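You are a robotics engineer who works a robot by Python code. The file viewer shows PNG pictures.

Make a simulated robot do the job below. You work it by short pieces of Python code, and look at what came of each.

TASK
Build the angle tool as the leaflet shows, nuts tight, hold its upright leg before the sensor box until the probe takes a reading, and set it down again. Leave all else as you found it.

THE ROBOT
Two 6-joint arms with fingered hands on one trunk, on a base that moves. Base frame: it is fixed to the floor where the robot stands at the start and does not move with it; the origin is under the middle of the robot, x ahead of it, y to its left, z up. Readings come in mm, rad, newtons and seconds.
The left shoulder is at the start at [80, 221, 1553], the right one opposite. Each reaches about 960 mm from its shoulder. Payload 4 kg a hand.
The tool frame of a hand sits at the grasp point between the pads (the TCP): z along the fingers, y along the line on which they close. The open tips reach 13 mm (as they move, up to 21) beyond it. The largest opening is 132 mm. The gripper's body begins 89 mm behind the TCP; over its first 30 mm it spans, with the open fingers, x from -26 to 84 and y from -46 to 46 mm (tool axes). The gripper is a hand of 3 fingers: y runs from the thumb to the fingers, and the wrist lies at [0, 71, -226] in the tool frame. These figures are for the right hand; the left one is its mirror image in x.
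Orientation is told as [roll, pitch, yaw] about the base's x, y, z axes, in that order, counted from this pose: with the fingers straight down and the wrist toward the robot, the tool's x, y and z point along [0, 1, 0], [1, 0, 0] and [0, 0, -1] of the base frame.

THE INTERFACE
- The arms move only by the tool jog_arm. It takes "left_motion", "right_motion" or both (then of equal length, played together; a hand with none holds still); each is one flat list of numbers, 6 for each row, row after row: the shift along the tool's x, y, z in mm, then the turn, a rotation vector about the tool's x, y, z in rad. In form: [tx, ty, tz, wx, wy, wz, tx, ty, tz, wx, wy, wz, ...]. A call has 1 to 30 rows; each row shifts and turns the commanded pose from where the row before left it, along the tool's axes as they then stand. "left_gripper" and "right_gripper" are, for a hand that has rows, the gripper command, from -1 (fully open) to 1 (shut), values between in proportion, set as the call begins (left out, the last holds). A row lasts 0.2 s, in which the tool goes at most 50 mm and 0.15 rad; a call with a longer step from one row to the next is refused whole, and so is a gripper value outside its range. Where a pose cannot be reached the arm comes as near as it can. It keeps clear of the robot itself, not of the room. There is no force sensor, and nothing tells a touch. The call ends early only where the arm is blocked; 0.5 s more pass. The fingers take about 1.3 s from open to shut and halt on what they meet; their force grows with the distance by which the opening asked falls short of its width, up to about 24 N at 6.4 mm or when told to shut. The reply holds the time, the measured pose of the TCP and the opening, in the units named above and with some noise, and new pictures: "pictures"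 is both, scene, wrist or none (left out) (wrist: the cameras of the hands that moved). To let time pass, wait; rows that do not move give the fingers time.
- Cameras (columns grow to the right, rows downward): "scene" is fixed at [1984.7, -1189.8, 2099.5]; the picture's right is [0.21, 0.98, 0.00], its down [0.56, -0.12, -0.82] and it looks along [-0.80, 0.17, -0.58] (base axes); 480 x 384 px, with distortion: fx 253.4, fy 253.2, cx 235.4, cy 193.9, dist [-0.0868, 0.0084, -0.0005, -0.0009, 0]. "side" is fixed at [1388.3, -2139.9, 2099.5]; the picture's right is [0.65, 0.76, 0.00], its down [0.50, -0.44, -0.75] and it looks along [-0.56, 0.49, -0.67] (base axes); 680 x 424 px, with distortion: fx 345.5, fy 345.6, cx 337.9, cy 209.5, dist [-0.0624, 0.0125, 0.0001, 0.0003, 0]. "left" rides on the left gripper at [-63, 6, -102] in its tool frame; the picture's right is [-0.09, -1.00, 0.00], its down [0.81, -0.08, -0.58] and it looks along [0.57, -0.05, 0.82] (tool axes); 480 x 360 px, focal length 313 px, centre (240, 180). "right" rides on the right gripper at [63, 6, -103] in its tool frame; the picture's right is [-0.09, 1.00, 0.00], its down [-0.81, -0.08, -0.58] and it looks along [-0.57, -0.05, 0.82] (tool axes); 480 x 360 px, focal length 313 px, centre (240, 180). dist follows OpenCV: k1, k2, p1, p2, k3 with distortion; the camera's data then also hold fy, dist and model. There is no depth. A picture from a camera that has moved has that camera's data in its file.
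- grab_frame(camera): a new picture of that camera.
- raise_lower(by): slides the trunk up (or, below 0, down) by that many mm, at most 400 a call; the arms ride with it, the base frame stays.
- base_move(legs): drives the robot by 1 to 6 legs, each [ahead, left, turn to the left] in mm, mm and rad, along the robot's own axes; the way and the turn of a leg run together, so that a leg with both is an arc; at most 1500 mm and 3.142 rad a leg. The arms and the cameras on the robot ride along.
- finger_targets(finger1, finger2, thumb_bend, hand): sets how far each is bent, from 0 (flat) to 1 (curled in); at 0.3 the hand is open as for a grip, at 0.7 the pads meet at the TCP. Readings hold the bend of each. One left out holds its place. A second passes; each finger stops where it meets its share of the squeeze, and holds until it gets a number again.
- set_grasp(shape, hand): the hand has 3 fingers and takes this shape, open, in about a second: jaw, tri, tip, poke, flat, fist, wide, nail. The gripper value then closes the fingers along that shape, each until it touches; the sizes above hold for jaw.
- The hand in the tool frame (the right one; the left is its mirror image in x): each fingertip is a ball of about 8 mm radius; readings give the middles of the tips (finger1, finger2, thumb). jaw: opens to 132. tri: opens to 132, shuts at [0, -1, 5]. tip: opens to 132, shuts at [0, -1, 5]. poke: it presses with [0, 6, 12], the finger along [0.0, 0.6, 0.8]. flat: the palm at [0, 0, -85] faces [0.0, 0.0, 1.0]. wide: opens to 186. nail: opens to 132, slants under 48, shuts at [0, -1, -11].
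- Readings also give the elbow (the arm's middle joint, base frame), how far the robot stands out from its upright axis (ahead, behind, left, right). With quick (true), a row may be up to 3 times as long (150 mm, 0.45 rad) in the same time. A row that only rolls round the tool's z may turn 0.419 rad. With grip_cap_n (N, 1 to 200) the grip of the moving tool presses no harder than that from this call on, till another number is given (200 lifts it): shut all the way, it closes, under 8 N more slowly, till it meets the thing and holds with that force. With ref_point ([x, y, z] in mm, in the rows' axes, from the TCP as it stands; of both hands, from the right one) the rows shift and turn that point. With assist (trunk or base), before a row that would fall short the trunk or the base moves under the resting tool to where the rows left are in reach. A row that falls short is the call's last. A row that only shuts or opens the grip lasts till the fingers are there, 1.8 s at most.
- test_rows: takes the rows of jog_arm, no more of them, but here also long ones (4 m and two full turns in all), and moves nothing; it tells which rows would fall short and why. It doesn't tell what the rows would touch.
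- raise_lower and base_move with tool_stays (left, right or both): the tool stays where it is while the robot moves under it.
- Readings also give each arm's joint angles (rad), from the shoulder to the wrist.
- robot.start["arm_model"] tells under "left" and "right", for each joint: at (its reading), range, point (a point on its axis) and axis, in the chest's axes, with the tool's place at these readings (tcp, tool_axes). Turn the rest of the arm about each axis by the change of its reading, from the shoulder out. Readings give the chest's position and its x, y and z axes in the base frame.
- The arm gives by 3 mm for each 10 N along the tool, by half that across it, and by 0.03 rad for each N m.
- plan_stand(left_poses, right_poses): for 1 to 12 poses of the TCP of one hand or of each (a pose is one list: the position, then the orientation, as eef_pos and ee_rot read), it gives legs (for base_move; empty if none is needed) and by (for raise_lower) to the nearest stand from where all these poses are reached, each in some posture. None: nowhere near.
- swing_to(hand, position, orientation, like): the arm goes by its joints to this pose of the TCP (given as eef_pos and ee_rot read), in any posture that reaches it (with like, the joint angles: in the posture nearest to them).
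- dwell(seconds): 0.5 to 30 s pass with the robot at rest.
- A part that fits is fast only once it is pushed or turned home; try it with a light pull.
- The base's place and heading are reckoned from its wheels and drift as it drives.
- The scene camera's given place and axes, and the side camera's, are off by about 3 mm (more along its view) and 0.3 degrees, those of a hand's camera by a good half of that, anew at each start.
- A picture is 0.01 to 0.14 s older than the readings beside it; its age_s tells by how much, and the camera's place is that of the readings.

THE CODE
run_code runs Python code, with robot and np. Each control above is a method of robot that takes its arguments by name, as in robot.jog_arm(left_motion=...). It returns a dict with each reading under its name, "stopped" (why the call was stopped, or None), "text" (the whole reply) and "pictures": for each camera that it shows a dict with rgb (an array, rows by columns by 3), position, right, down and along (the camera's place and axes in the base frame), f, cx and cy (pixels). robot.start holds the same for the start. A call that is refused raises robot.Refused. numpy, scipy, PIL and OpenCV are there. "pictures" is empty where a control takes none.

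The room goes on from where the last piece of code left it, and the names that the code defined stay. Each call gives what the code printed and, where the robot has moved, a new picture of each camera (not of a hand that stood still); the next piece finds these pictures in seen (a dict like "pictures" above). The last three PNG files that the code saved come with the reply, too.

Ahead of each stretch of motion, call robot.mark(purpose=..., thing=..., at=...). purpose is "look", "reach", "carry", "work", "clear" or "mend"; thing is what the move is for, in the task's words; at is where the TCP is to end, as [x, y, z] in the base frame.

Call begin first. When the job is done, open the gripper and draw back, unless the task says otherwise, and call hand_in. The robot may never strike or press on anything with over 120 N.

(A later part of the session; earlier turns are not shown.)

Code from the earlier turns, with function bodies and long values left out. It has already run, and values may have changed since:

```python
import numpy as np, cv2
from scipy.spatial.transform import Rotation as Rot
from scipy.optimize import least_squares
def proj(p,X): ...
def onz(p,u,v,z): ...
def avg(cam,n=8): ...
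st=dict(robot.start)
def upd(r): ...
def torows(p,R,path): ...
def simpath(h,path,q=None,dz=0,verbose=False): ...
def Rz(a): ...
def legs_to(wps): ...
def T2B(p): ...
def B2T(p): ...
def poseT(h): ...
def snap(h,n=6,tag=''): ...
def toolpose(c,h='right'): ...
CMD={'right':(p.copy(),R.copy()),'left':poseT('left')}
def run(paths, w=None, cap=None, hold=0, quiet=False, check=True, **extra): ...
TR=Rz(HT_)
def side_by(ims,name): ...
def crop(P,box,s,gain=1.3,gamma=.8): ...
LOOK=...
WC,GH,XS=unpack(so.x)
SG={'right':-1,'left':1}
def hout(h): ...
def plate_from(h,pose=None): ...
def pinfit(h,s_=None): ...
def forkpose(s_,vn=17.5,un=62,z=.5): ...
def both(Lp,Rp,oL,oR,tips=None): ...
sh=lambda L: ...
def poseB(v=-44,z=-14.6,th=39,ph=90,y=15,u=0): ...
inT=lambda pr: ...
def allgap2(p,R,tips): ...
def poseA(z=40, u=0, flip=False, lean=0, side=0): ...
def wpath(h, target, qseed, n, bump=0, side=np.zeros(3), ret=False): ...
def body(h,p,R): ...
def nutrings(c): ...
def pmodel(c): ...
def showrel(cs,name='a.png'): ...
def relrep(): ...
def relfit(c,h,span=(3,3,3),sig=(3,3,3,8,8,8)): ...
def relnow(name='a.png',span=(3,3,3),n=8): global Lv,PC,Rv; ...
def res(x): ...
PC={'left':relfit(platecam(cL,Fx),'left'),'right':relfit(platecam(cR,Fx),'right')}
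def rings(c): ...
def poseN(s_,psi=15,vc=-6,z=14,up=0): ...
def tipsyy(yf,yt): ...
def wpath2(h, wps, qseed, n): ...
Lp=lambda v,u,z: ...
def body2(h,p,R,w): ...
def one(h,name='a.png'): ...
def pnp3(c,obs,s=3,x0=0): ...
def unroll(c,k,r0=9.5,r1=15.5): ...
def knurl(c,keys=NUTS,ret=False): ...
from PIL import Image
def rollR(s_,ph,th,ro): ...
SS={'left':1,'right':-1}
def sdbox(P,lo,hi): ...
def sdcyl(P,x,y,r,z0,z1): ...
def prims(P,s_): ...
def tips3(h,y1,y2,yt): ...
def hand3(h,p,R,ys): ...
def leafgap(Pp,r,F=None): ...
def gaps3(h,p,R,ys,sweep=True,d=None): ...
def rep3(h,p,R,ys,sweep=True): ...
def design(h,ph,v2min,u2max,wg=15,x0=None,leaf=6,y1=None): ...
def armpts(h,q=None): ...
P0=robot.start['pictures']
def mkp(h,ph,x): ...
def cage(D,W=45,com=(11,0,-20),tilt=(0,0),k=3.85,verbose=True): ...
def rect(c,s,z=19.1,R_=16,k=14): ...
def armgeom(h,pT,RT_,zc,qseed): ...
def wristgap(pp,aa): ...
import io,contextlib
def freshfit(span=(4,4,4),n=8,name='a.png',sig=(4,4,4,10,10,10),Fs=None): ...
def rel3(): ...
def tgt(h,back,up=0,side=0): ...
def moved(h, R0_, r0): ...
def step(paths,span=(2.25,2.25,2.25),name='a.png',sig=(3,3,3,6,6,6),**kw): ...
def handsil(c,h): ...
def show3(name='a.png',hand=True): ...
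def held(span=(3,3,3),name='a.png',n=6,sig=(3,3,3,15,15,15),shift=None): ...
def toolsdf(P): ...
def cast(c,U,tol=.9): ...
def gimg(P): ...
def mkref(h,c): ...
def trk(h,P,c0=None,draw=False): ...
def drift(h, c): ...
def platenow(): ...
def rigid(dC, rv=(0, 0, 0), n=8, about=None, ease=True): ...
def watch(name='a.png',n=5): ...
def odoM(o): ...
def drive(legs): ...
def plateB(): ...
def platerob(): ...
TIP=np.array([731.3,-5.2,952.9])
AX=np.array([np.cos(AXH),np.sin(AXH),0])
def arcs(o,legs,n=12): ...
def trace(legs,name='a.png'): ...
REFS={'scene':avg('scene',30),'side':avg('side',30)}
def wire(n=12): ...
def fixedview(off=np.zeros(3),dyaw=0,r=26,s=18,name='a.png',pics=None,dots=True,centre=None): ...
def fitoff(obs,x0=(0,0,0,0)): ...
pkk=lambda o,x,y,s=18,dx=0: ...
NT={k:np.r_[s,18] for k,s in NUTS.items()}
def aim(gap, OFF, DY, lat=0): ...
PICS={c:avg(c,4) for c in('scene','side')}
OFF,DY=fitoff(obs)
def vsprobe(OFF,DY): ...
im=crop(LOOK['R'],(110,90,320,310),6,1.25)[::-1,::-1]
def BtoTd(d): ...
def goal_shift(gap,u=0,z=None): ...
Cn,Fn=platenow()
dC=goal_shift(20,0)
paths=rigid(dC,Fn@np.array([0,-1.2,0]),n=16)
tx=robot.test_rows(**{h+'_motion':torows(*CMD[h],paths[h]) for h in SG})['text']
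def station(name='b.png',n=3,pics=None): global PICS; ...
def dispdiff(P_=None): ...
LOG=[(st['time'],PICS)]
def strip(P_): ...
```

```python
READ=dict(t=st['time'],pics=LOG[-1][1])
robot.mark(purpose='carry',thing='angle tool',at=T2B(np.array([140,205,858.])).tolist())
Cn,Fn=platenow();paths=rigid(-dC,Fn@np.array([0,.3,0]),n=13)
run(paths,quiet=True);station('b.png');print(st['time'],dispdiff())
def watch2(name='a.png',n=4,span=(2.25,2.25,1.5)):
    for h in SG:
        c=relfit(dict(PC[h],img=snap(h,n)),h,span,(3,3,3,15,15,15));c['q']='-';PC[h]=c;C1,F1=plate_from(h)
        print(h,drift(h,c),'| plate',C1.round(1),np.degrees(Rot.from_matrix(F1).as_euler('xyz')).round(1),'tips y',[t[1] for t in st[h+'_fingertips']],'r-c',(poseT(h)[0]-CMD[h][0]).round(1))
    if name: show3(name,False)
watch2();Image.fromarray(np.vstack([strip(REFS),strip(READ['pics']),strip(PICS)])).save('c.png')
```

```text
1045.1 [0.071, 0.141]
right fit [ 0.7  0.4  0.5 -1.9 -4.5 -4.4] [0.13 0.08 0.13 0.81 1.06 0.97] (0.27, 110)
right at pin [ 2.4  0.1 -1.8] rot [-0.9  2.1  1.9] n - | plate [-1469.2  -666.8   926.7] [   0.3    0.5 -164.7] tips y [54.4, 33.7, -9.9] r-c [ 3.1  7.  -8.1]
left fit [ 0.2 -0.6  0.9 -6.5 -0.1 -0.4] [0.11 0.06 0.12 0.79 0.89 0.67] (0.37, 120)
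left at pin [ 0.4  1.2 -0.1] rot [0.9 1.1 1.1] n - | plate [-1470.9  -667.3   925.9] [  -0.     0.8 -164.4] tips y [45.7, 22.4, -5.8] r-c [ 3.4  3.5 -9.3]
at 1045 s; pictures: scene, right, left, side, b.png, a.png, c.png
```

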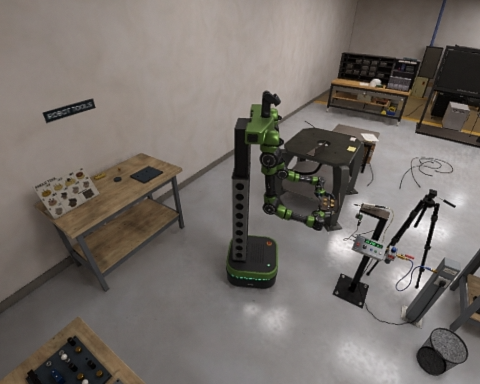

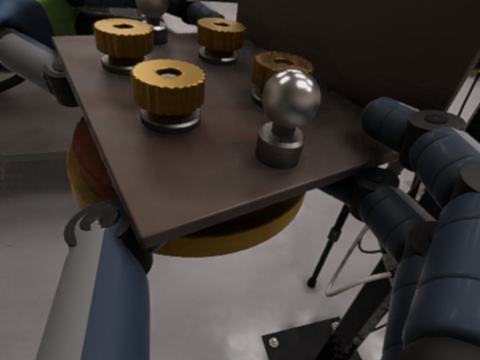

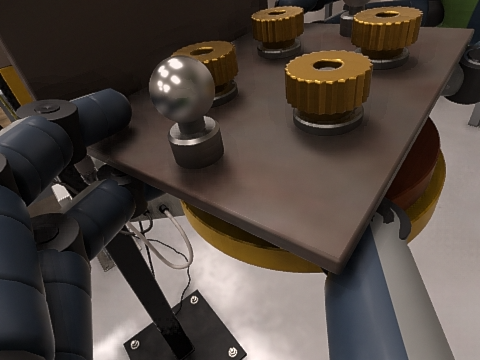

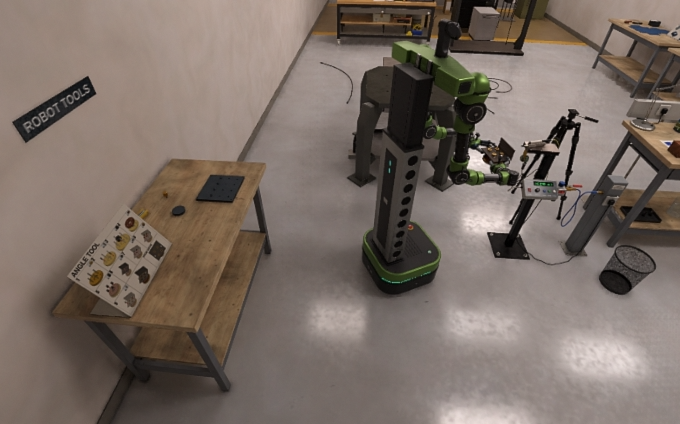

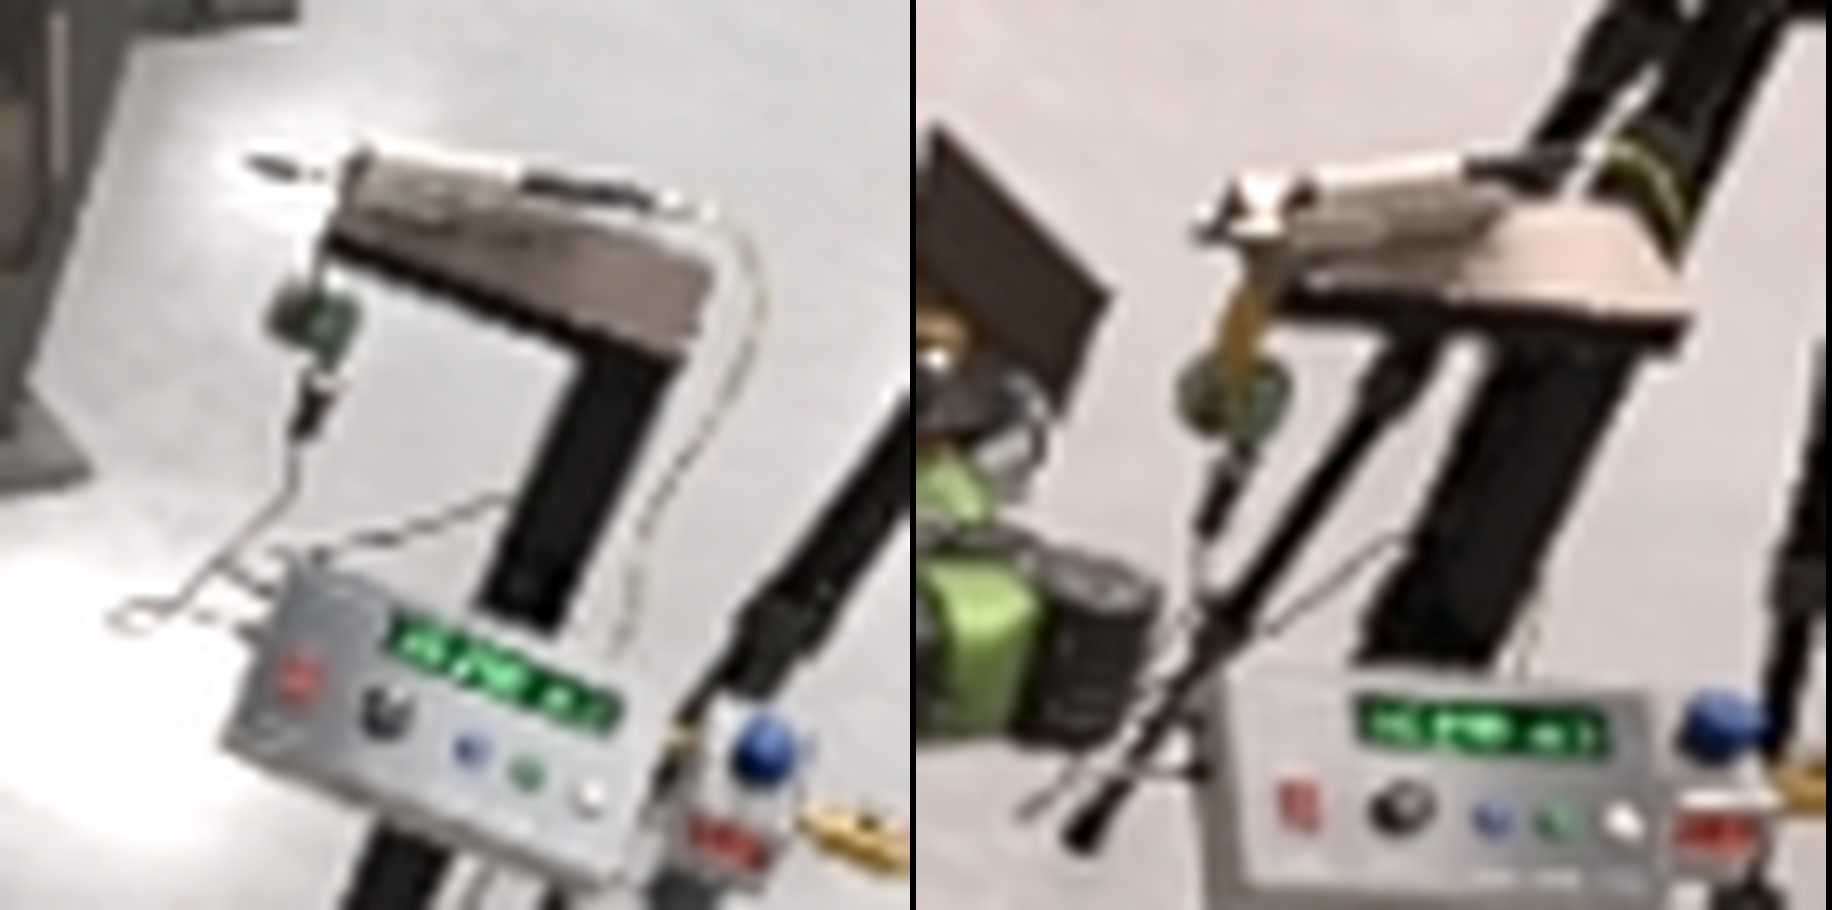

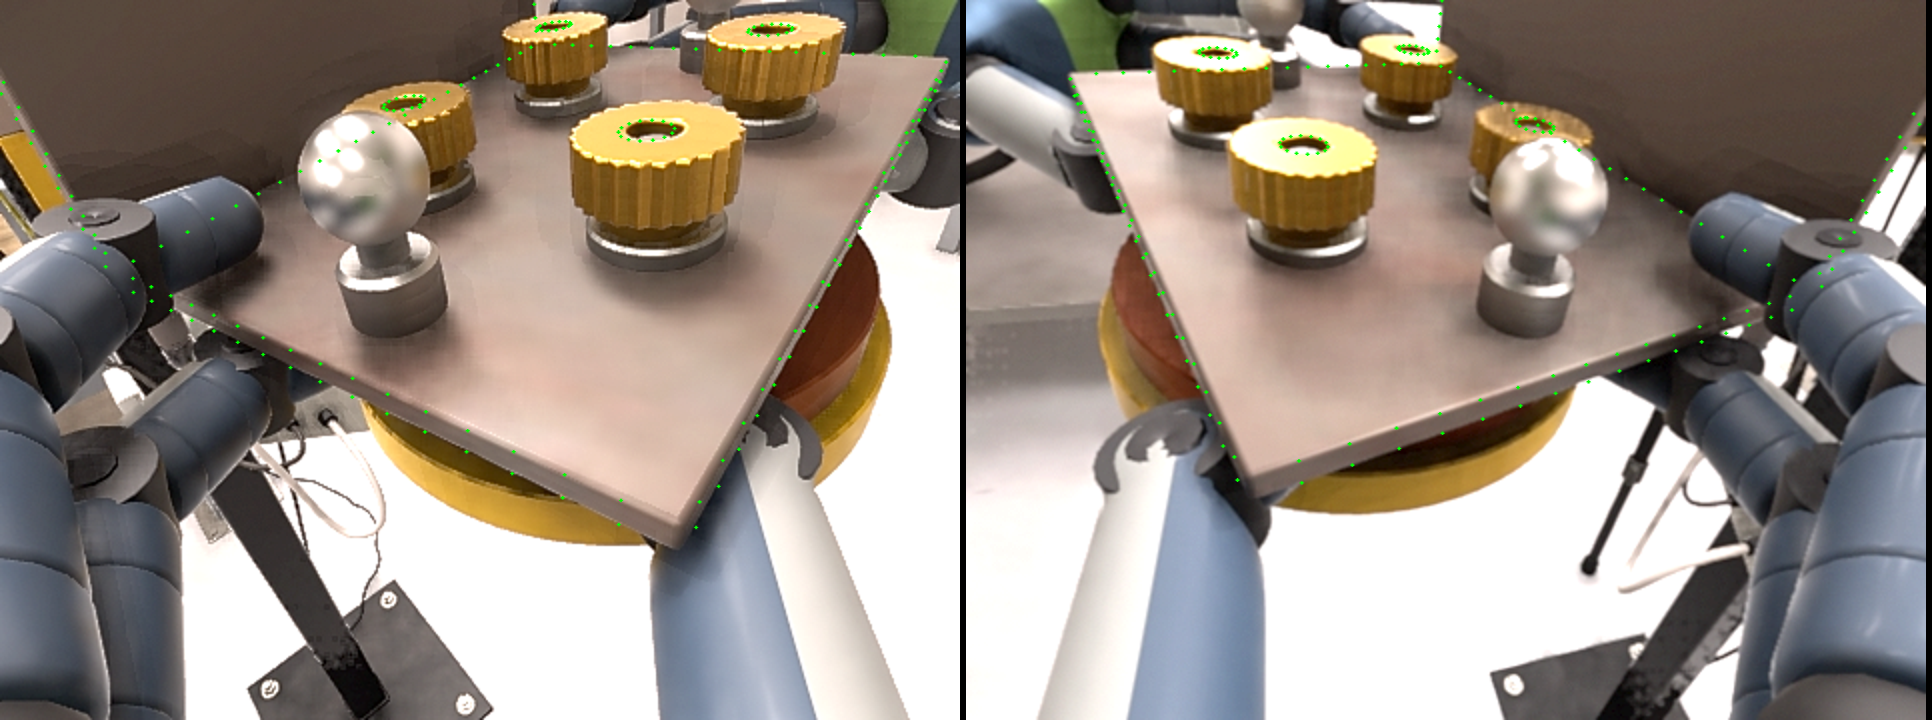

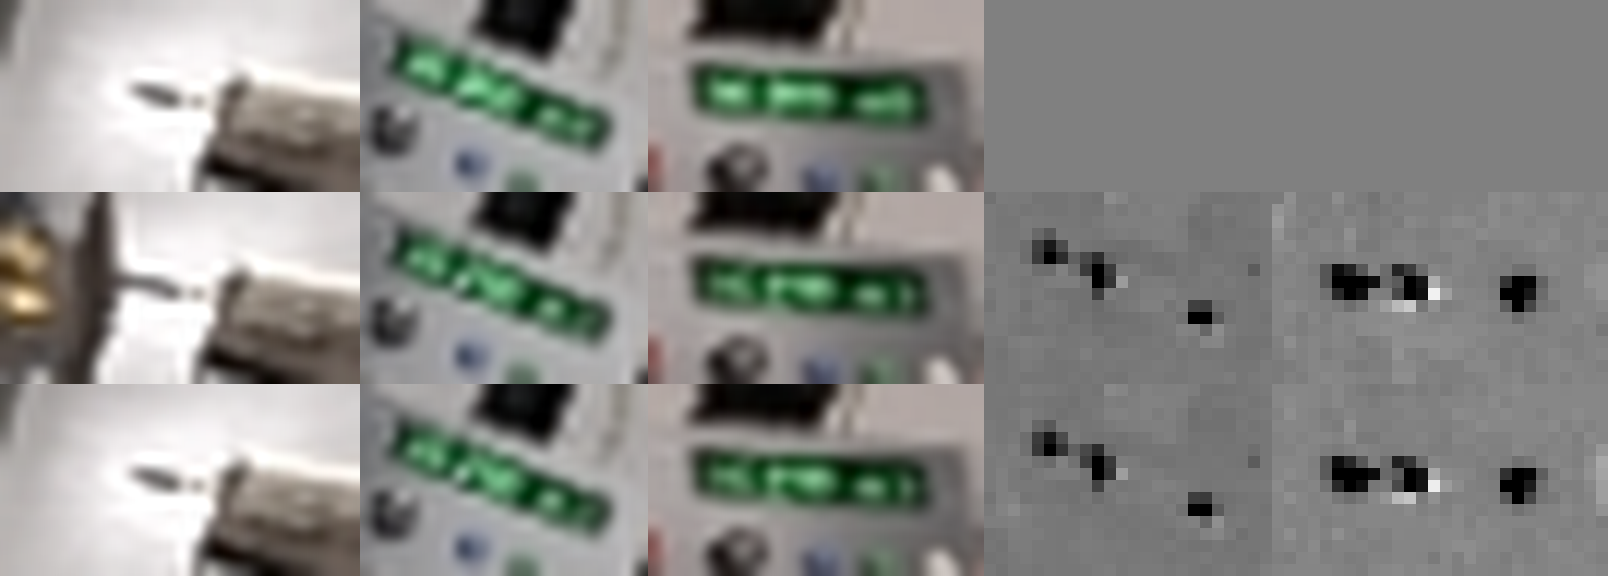

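```python
Ct,Ft=np.array([31.5,265.3,930.8]),Rz(np.radians(-23.25));b_=(45,150)
ob=[((68.8,-80.2,70.2),(1574,290)),((68.8,80.2,70.2),(1472,371)),(NT['FR'],(1580,357)),(NT['NR'],(1612,374)),(NT['FL'],(1546,390)),(NT['NL'],(1578,407))]
r=least_squares(lambda x:np.concatenate([proj(WC['SD'],[T2B(Ct+Ft@np.array(X,float))+[x[0],x[1],-2]])[0]-pkk(b_,*U,4,926) for X,U in ob]),[0,0]);OFFT=np.r_[r.x,0];print('table offset',OFFT.round(1),r.fun.round(1))
print('first place of the base (T):',[ (k,np.round(globals()[k],0)) for k in('B0','BASE0') if k in globals()])
P00=onz(P0['side'],45+590/4,150+432/4,833) if 'onz' in globals() else None;print(P00,B2T(np.array(P00)))
def aimT(Cg,yawg):
    Cb,Fb=plateB();Ctrue=Cb+OFF;yt=np.arctan2(Fb[1,0],Fb[0,0])+DY;Cg=T2B(np.array(Cg,float))+OFFT;yg=np.radians(yawg)+np.arctan2(TR[1,0],TR[0,0]);dyaw=(yg-yt+np.pi)%(2*np.pi)-np.pi
    Cg_odo=Cb+Rz(-DY)@(Cg-Ctrue);o=st['robot x, y, heading'];Cr,_=platerob();H=o[2]+dyaw
    return (*(Cg_odo-Rz(H)@Cr)[:2],H)
G=aimT([135,255,930],-20);print(G)
for mid in((560,-1330,2.6),(600,-1300,2.8),(620,-1380,3.0)):
    legs=legs_to([mid,G]);print(np.round(legs,2));trace(legs)
```

```text
table offset [19.2 -4.9  0. ] [-0.1 -1.1 -0.5  1.   0.1  0.2  0.5 -0.  -0.2 -0.1  0.2 -0.2]
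first place of the base (T): [('B0', array([ 176.,  237.,  834., -105.])), ('BASE0', array([ 176.,  238.,  834., -105.]))]
[  122.71 -1969.22   833.  ] [138.94 276.67 833.  ]
(np.float64(594.2549583068468), np.float64(-1666.9229433778837), np.float64(3.779368824959981))
[[-719.63   69.74    1.36]
 [ -19.11  358.6     1.18]]
base max a -72.0 arms max a 229.0 to table 2 246.0 arms to probe 191.0 end [  594.26 -1666.93     3.78]
[[-716.57   90.43    1.55]
 [  62.28  376.94    0.98]]
base max a -82.0 arms max a 229.0 to table 2 246.0 arms to probe 192.0 end [  594.26 -1666.93     3.78]
[[-814.32  194.67    1.76]
 [  97.87  278.82    0.78]]
base max a -82.0 arms max a 229.0 to table 2 246.0 arms to probe 204.0 end [  594.26 -1666.93     3.78]
at 1045 s; pictures: a.png
```

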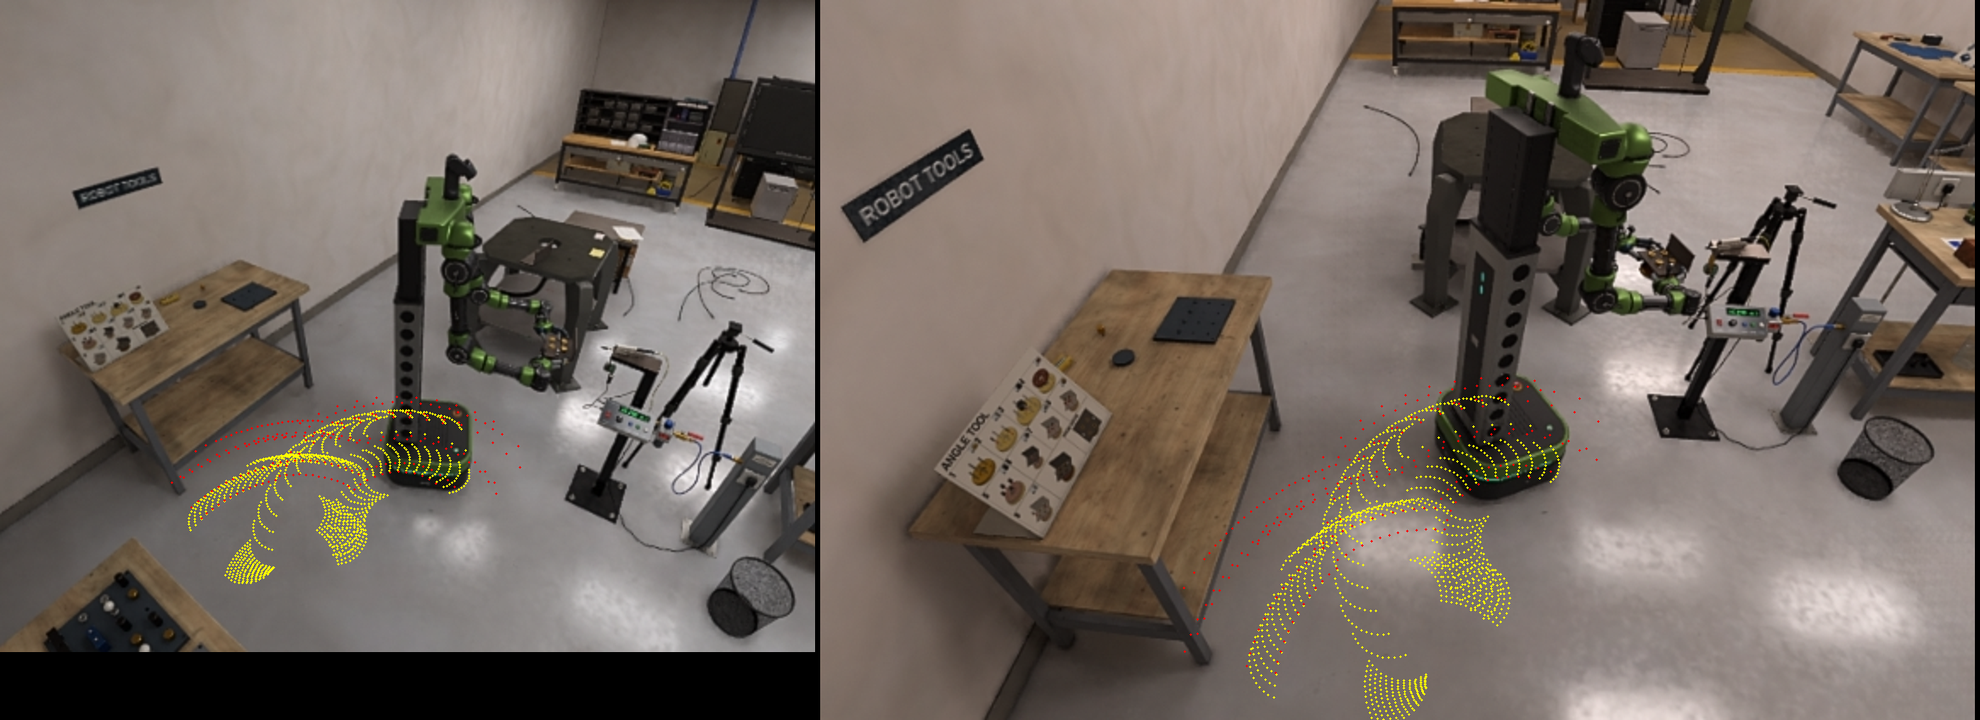

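```python
robot.mark(purpose='carry',thing='angle tool',at=T2B(np.array([125,210,858.])).tolist())
L_=legs[0];drive([[L_[0],L_[1],L_[2]*.98]]);watch2('b.png',n=3)
PICS={c:avg(c,4) for c in('scene','side')};fixedview(OFF,DY,pics=PICS);print(plateB()[0])
```

```text
time: 1049.5 [604.4, -1375.3, 2.986] None
right fit [ -0.8   2.   -0.9   9.9  -3.6 -12.7] [0.23 0.12 0.18 1.11 1.57 1.01] (0.3, 62)
right at pin [ 3.5 -2.8 -1.8] rot [-1.1  2.7  1.2] n - | plate [-326.9 -289.9  927.6] [  0.2   1.6 -65.6] tips y [54.4, 35.0, -9.4] r-c [-4.8  4.5 -6.9]
left fit [-3.5  0.1  1.1 -2.9 -8.5  1.5] [0.17 0.1  0.2  1.37 1.4  1.06] (0.4, 67)
left at pin [ 3.4  0.4 -1.2] rot [0.6 1.3 0.8] n - | plate [-323.5 -289.5  927.2] [ -0.2   0.8 -64.8] tips y [45.7, 24.7, -5.7] r-c [-1.1  7.4 -7.2]
scene (156, 156, 208, 208)
side (280, 154, 332, 206)
[   60.8  -1239.62   927.4 ]
at 1050 s; pictures: scene, right, left, side, b.png, a.png
```

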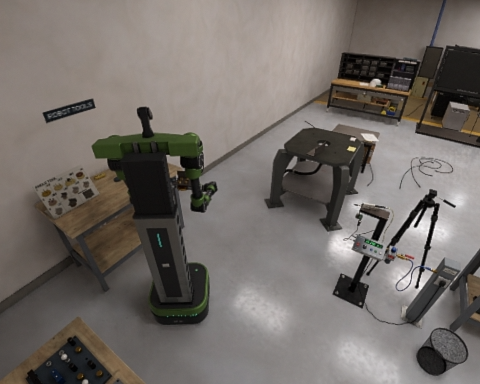

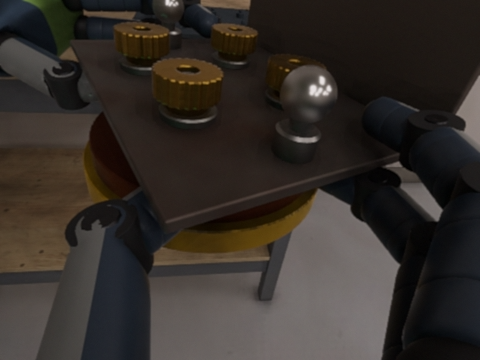

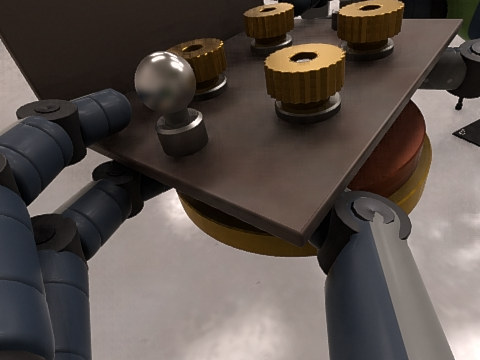

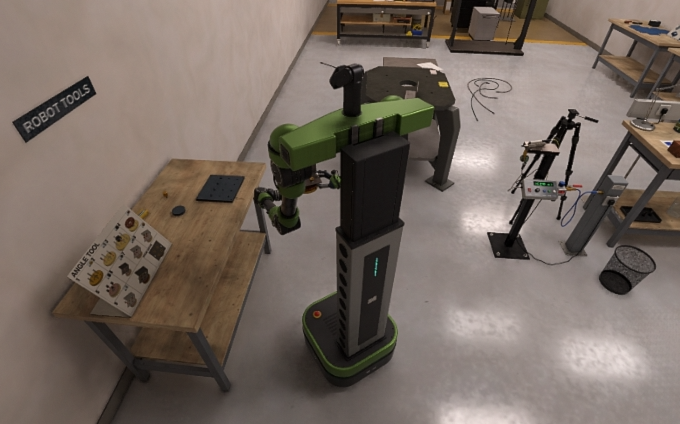

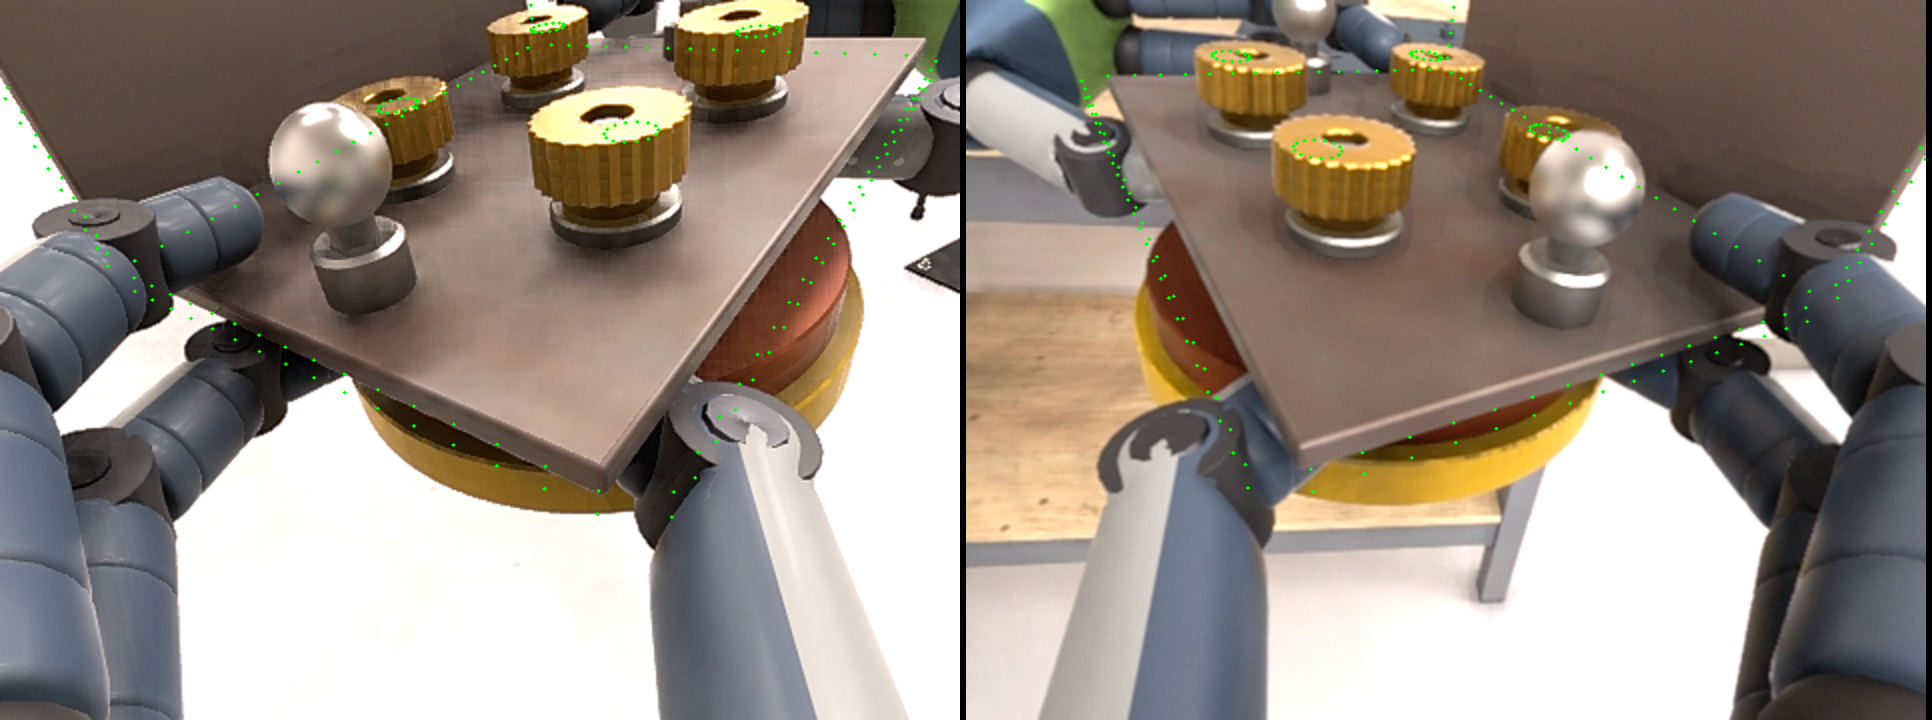

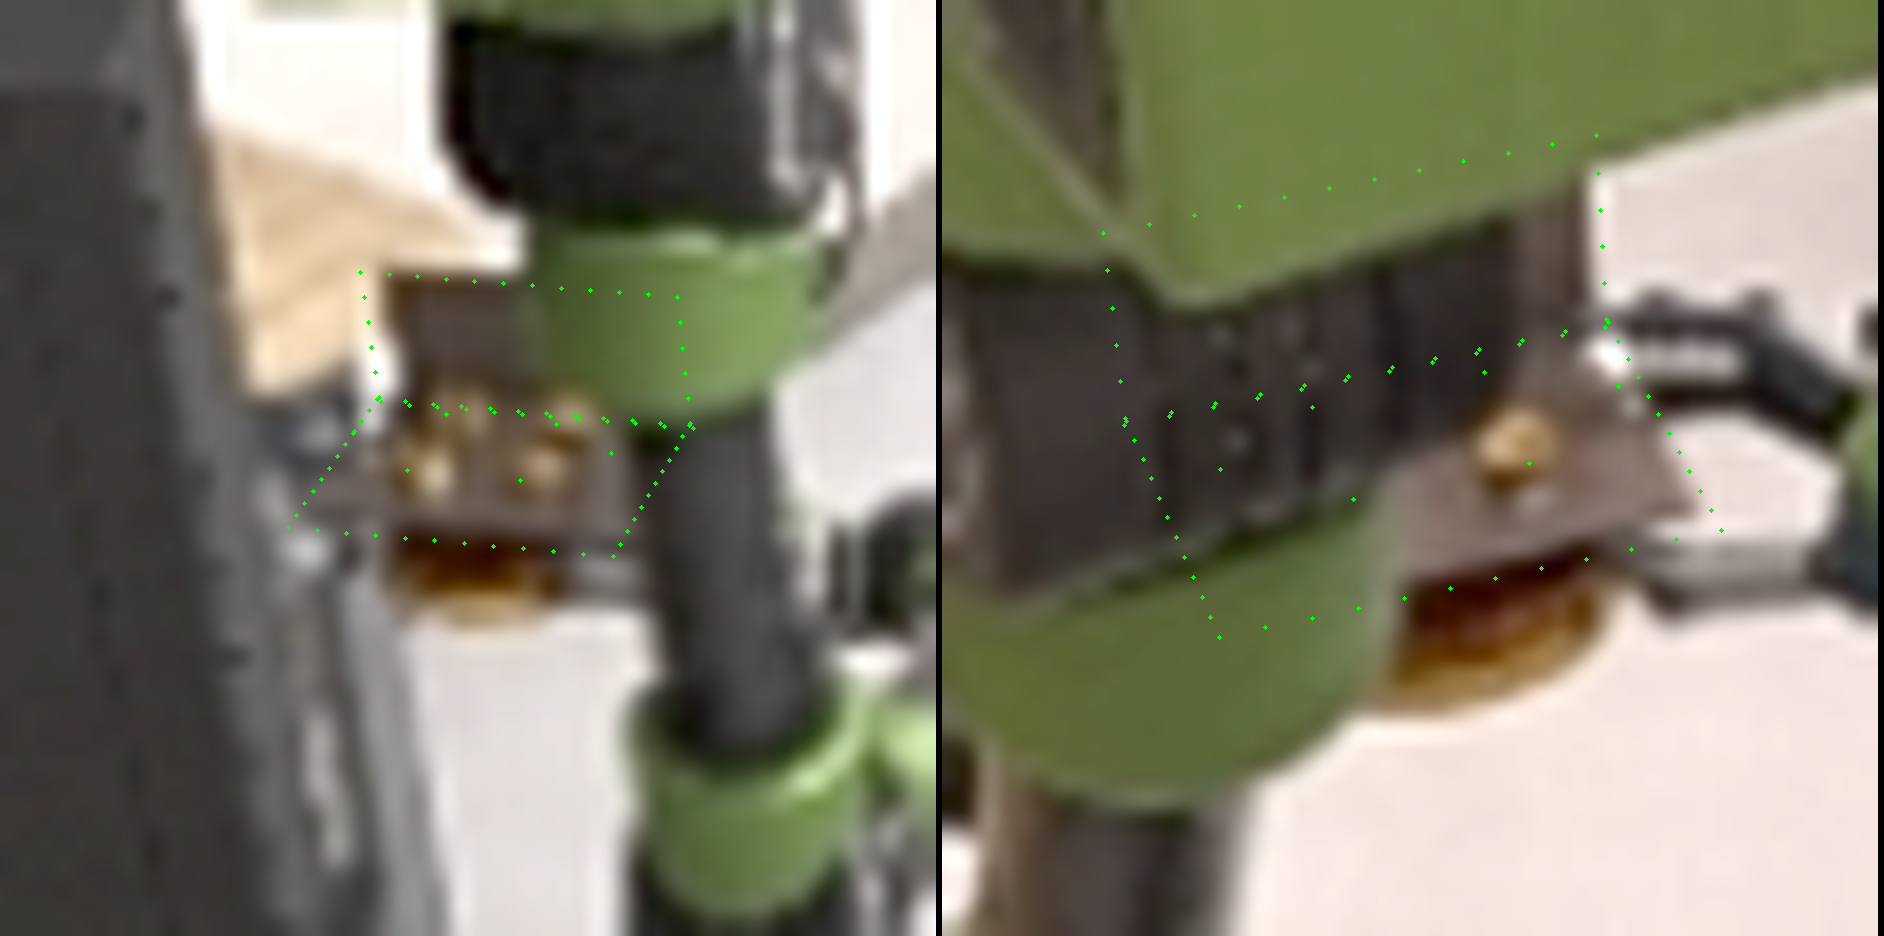

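```python
for h in SG:
    c0=PC[h];best=None
    for dv in(4,7,10):
        with contextlib.redirect_stdout(io.StringIO()) as so_: c=relfit(dict(c0,o=c0['o']-[dv,0,0]),h,(2.25,2.25,1.5),(3,3,3,20,20,20));c=relfit(c,h,None,(3,3,3,20,20,20))
        c['q']=so_.getvalue().strip().split('(')[-1];print(h,dv,drift(h,c));n_=int(c['q'].split(',')[1].strip(' )'))
        if best is None or n_>best[0]: best=(n_,c)
    PC[h]=best[1]
show3('a.png');rel3()
for h in SG:
    p,R=toolpose(PC[h],h);t=st[h+'_fingertips'];rep3(h,p,R,(t[0][1],t[1][1],-t[2][1]),False)
```

```text
right 4 at pin [ 9.8 -0.2 -1.3] rot [-2.   2.9  0.8] n 0.37, 107)
right 7 at pin [ 9.8 -0.2 -1.3] rot [-2.   2.9  0.8] n 0.37, 107)
right 10 at pin [ 9.8 -0.2 -1.2] rot [-1.8  2.6  0.8] n 0.28, 105)
left 4 at pin [ 9.4 -2.7 -0.9] rot [-0.2  2.7  0. ] n 0.26, 119)
left 7 at pin [ 8.8 -2.3 -0.7] rot [-0.1  2.6  0.3] n 0.23, 116)
left 10 at pin [11.6  0.1 -1.8] rot [ 0.8  1.1 -0.2] n 0.33, 97)
right off plan: along -6.2 toward fingers -8.3 up 0.6 rot [ 2.1 -3.  -0.5] tips [[38.0, -69.2, 11.2], [24.6, -64.8, -16.3], [-15.4, -42.2, -14.3]]
    plate [-321.8 -294.9  927.4] [ -0.74   1.9  -65.98] read-cmd [-4.8  4.5 -6.9] [ 2.2 -0.2 -0.6]
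left off plan: along -9.1 toward fingers -6.6 up 0.1 rot [ 0.5 -2.8  0.4] tips [[31.5, 71.6, 12.4], [18.3, 65.8, -16.0], [-6.7, 45.3, -13.1]]
    plate [-324.1 -295.5  928.4] [ -0.97   2.15 -65.55] read-cmd [-1.1  7.4 -7.2] [0.7 1.9 1.2]
   f1 tip [ 37.2 -70.4  11.5] dip [ 32.8 -91.5  14.3] pip [  11.4 -118.    15.1] {'plate': 3.5}
   f2 tip [ 24.6 -64.8 -16.1] dip [ 25.7 -86.3 -12.4] pip [  12.1 -116.7   -9.7] {'plate': 0.2, 'disc': 4.9}
   th tip [-15.4 -42.2 -14. ] dip [-35.8 -51.3 -15.9] pip [-67.5 -64.4 -18.9] {'plate': 1.4, 'disc': 0.8, 'spN': 0.2, 'nut': 6.8}
   wrist [ -64. -279.   17.] table gap 6 leaf 189.0
   f1 tip [30.6 72.9 12.2] dip [25.7 93.6 16.2] pip [  4.1 119.   18.5] {'plate': 4.2}
   f2 tip [ 18.3  66.  -16.4] dip [ 19.3  87.8 -11.2] pip [  5.3 118.5  -6.4] {'plate': -0.4, 'disc': 4.1, 'shank': 8.4, 'pin': 11.7}
   th tip [ -7.5  46.3 -12.7] dip [-30.8  51.  -15.5] pip [-64.1  59.5 -19. ] {'plate': 0.1, 'disc': 0.6, 'base': 11.6, 'spN': 4.2, 'shank': 8.4, 'pin': 9.8, 'nut': 8.2}
   wrist [-92. 270.  25.] table gap 15 leaf 16.0
at 1050 s; pictures: a.png
```

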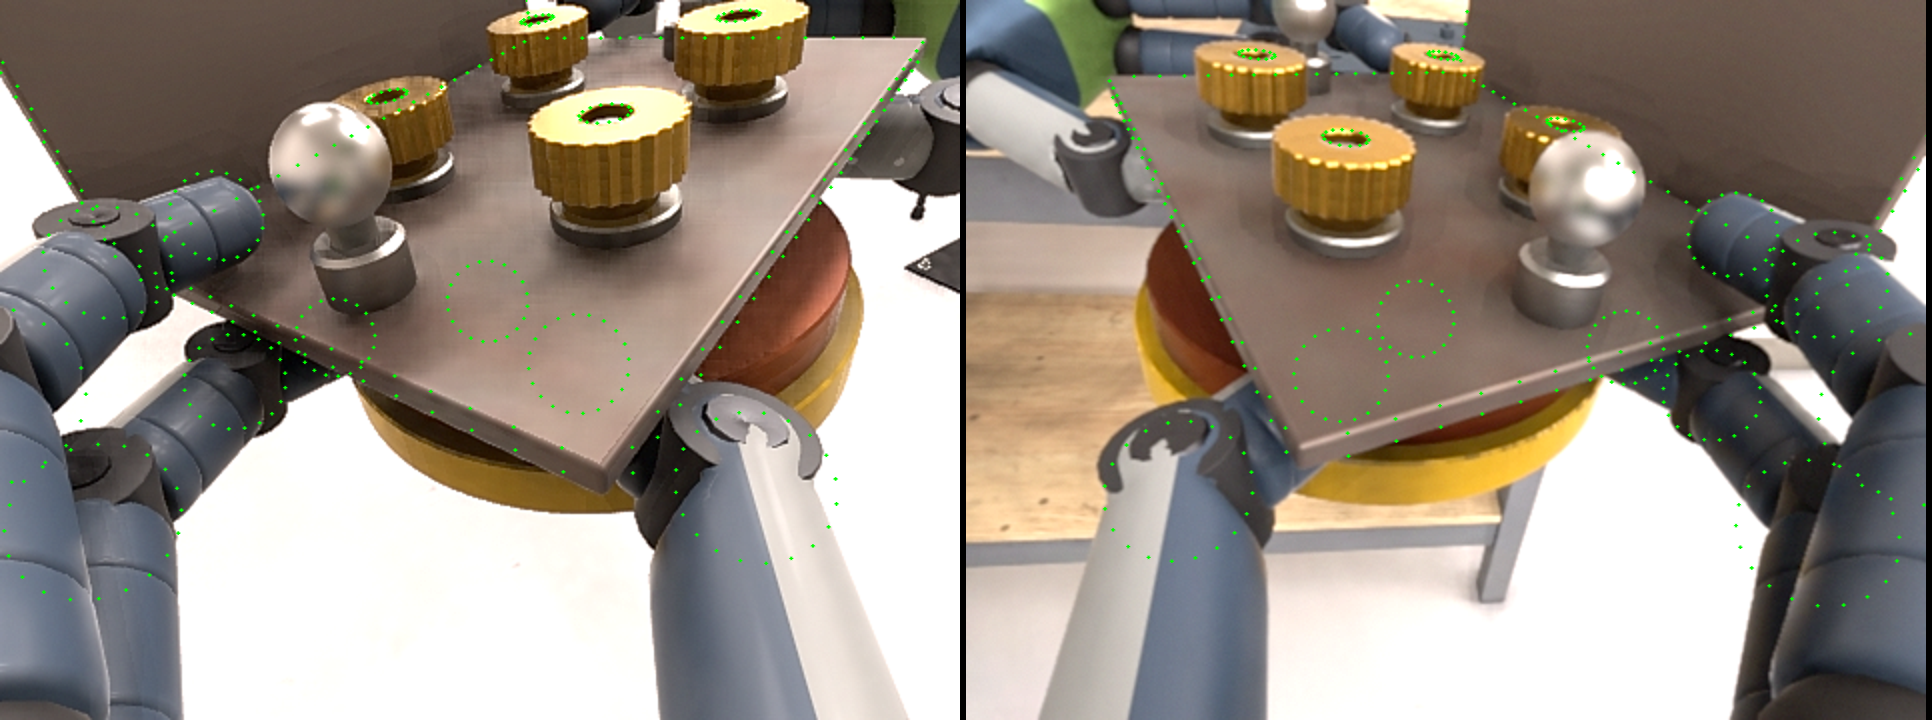

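```python
robot.mark(purpose='mend',thing='angle tool',at=T2B(CMD['right'][0]).tolist())
Cn,Fn=platenow();print(np.degrees(Rot.from_matrix(Fn).as_euler('xyz')))
paths=rigid([0,0,3],Fn@np.array([.7,-5.,0]),n=7)
for h in SG: paths[h]=[(p-SS[h]*Fn[:,1]*2.2*min(1,(k+1)/5),R) for k,(p,R) in enumerate(paths[h])]
run(paths,quiet=True)
def watch3(name='a.png',n=3,dvs=(-6,-3,0,3)):
    for h in SG:
        c0=dict(PC[h],img=snap(h,n));best=None
        for dv in dvs:
            with contextlib.redirect_stdout(io.StringIO()) as so_: c=relfit(dict(c0,o=c0['o']-[dv,0,0]),h,(1.5,2.25,1.5),(3,3,3,20,20,20));c=relfit(c,h,None,(3,3,3,20,20,20))
            c['q']=so_.getvalue().strip().split('(')[-1];e,n_=c['q'].strip(' )').split(',');sc_=int(n_)*(1-float(e))
            if best is None or sc_>best[0]: best=(sc_,c)
        PC[h]=best[1];C1,F1=plate_from(h)
        print(h,drift(h,PC[h]),'| plate',C1.round(1),np.degrees(Rot.from_matrix(F1).as_euler('xyz')).round(1),'tips y',[t[1] for t in st[h+'_fingertips']],'r-c',(poseT(h)[0]-CMD[h][0]).round(1))
    if name: show3(name)
def clear3():
    for h in SG:
        p,R=toolpose(PC[h],h);t=st[h+'_fingertips'];rep3(h,p,R,(t[0][1],t[1][1],-t[2][1]),False)
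watch3();clear3();print(st['time'])
```

```text
[ -0.85   2.03 -65.77]
right at pin [10.1 -0.4 -1.3] rot [-2.5  3.7  2.1] n 0.37, 108) | plate [-323.5 -296.2  926.8] [ -0.2  -1.7 -65.2] tips y [54.4, 34.6, -9.4] r-c [ -7.7   1.6 -10.7]
left at pin [10.5 -1.4 -0.5] rot [-0.   3.3 -0.5] n 0.2, 117) | plate [-325.  -296.8  927. ] [ -0.2  -1.6 -65.9] tips y [45.7, 25.7, -5.7] r-c [ -1.2   6.6 -12.4]
   f1 tip [ 36.4 -71.2  11.9] dip [ 31.5 -92.2  14.4] pip [   9.6 -118.2   14.7] {'plate': 3.9}
   f2 tip [ 24.  -64.8 -15.9] dip [ 24.8 -86.4 -12.4] pip [  10.5 -116.6  -10.1] {'plate': 0.2, 'disc': 4.9}
   th tip [-15.2 -41.5 -14. ] dip [-35.7 -50.2 -16.3] pip [-67.6 -62.5 -19.8] {'plate': 1.4, 'disc': 0.2, 'base': 11.4, 'spN': -0.5, 'nut': 6.7}
   wrist [ -70. -277.   14.] table gap 3 leaf 191.0
   f1 tip [29.3 72.  12.1] dip [24.2 92.6 15.9] pip [  2.3 117.9  17.9] {'plate': 4.1}
   f2 tip [ 18.1  65.4 -16.4] dip [ 18.6  87.2 -11.3] pip [  3.9 117.6  -6.9] {'plate': -0.4, 'disc': 3.7, 'shank': 8.2, 'pin': 11.4}
   th tip [ -8.3  44.9 -13.2] dip [-31.6  49.4 -16.2] pip [-65.   57.6 -20.2] {'plate': 0.6, 'disc': -0.4, 'base': 10.6, 'spN': 2.5, 'shank': 10.0, 'pin': 11.3, 'nut': 8.0}
   wrist [-95. 268.  23.] table gap 13 leaf 18.0
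1052.0
at 1052 s; pictures: scene, right, left, side, a.png
```

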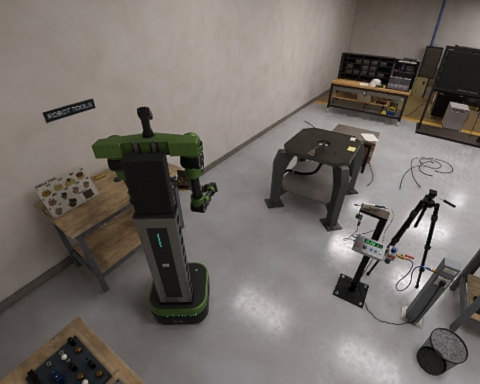

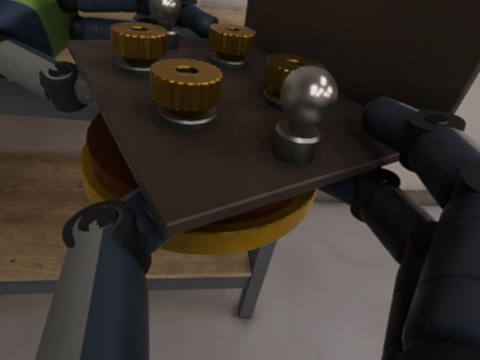

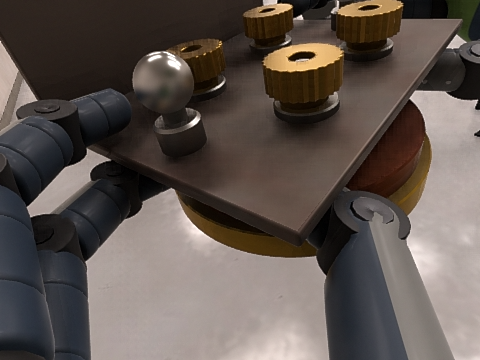

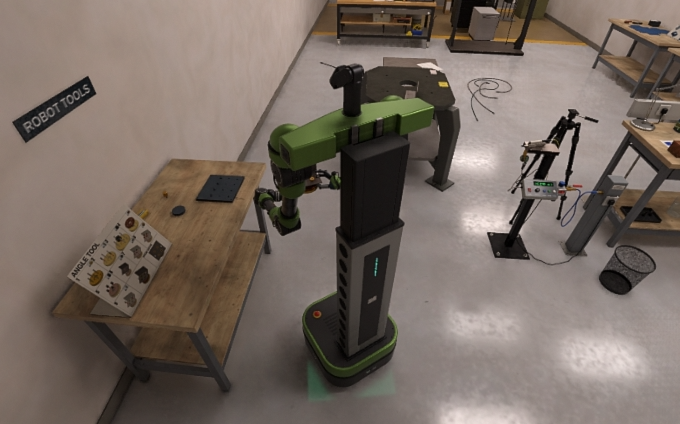

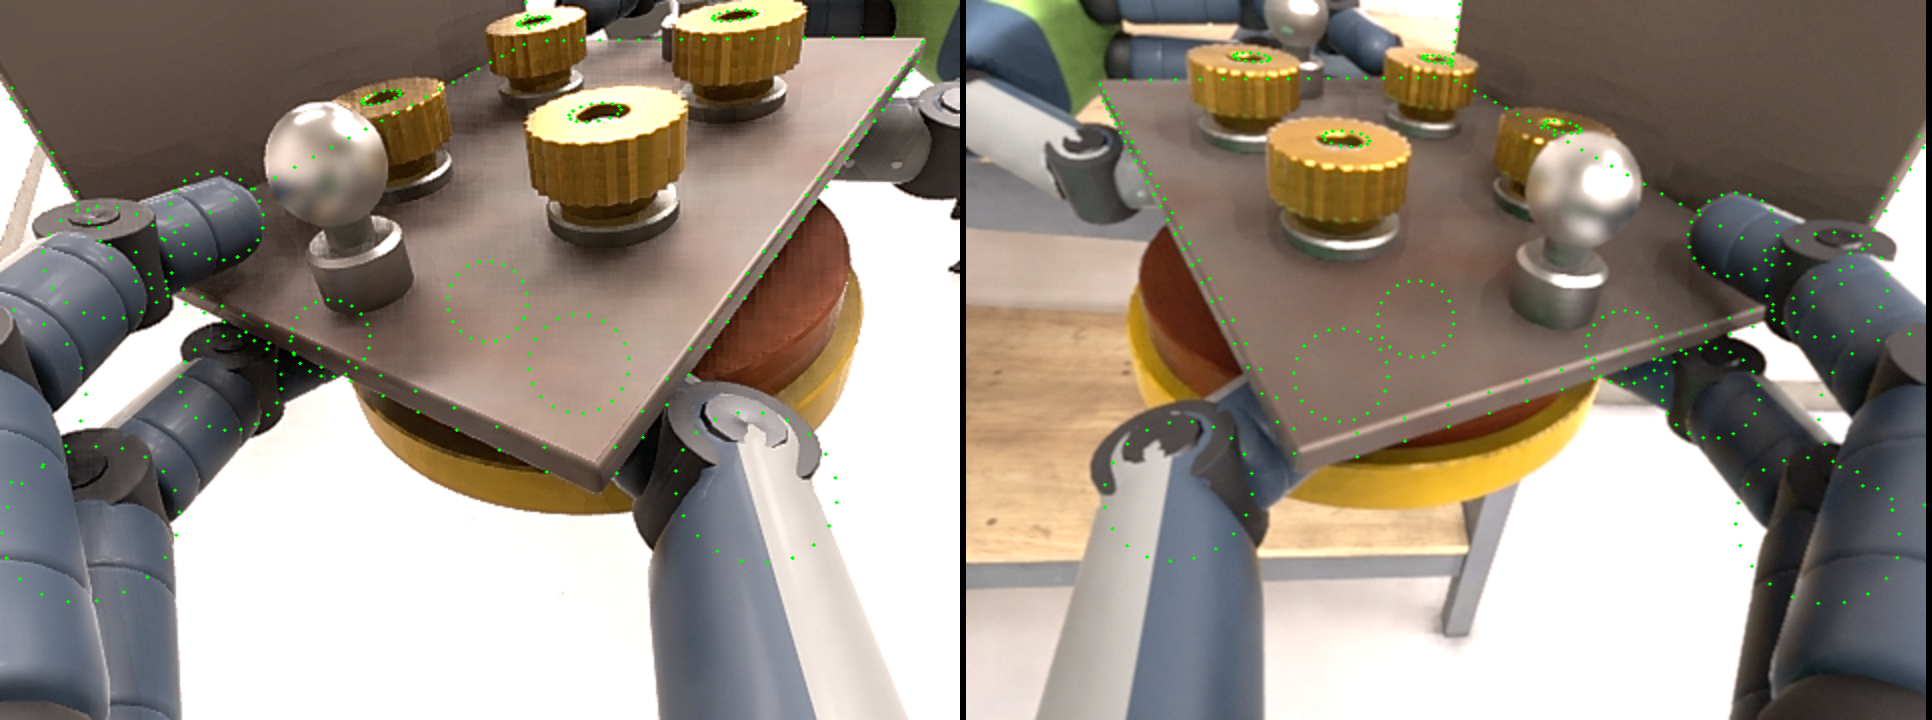

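```python
Cn,Fn=platenow();run(rigid([0,0,4],Fn@np.array([0,-2.4,0]),n=4),quiet=True)
robot.mark(purpose='carry',thing='angle tool',at=T2B(np.array([125,210,858.])).tolist())
G=aimT([138,258,930],-20);legs=legs_to([G]);print(np.round(legs,2))
Cr,Fr=platerob();print(Cr,np.degrees(Rot.from_matrix(Fr).as_euler('xyz')))
L_=legs[0];drive([[L_[0],L_[1],L_[2]*.98]]);watch3('b.png',dvs=(-9,-6,-3,0,3,6));clear3()
PICS={c:avg(c,4) for c in('scene','side')};fixedview(OFF,DY,pics=PICS);print(plateB()[0])
```

```text
[[ 89.79 277.3    0.8 ]]
[563.18 -51.93 932.89] [ -0.01  -3.91 -12.05]
time: 1063.6 [589.4, -1650.3, -2.507] None
right at pin [ 8.8 -0.6 -0.9] rot [-2.6  3.1  1.1] n 0.26, 106) | plate [138.4 247.6 933.3] [ -0.1  -5.1 -20.6] tips y [54.4, 35.0, -7.4] r-c [-0.5 -1.5 -8.7]
left at pin [ 9.7 -1.1 -0.4] rot [-0.2  2.9 -0.9] n 0.17, 116) | plate [138.4 247.2 933.4] [ -0.3  -4.4 -20.6] tips y [45.7, 25.8, -6.3] r-c [  1.3   7.  -10.5]
   f1 tip [ 38.  -70.3  11.2] dip [ 33.5 -91.4  13.7] pip [  12.1 -117.7   14.2] {'plate': 3.2}
   f2 tip [ 25.5 -64.3 -16.4] dip [ 26.6 -85.8 -12.9] pip [  12.8 -116.2  -10.5] {'plate': 0.6, 'disc': 4.6}
   th tip [-12.7 -42.5 -13.7] dip [-33.8 -51.  -15.9] pip [-65.8 -63.6 -19.2] {'plate': 1.1, 'disc': 0.5, 'base': 11.7, 'spN': 1.2, 'nut': 7.1}
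   wrist [ -64. -278.   14.] table gap 4 leaf 188.0
   f1 tip [30.1 71.9 11.8] dip [24.9 92.4 15.8] pip [  2.8 117.5  17.9] {'plate': 3.8}
   f2 tip [ 18.9  65.3 -16.5] dip [ 19.2  87.1 -11.4] pip [  4.3 117.3  -6.8] {'plate': -0.3, 'disc': 3.7, 'shank': 8.9, 'pin': 11.9}
   th tip [ -7.9  44.2 -13.4] dip [-30.9  48.9 -16.1] pip [-64.2  56.8 -19.8] {'plate': 0.8, 'disc': -0.4, 'base': 10.6, 'spN': 2.1, 'shank': 10.5, 'pin': 11.8, 'nut': 7.8}
   wrist [-96. 267.  24.] table gap 14 leaf 20.0
scene (70, 168, 122, 220)
side (163, 218, 215, 270)
[  102.72 -1947.86   933.32]
at 1064 s; pictures: scene, right, left, side, b.png, a.png
```

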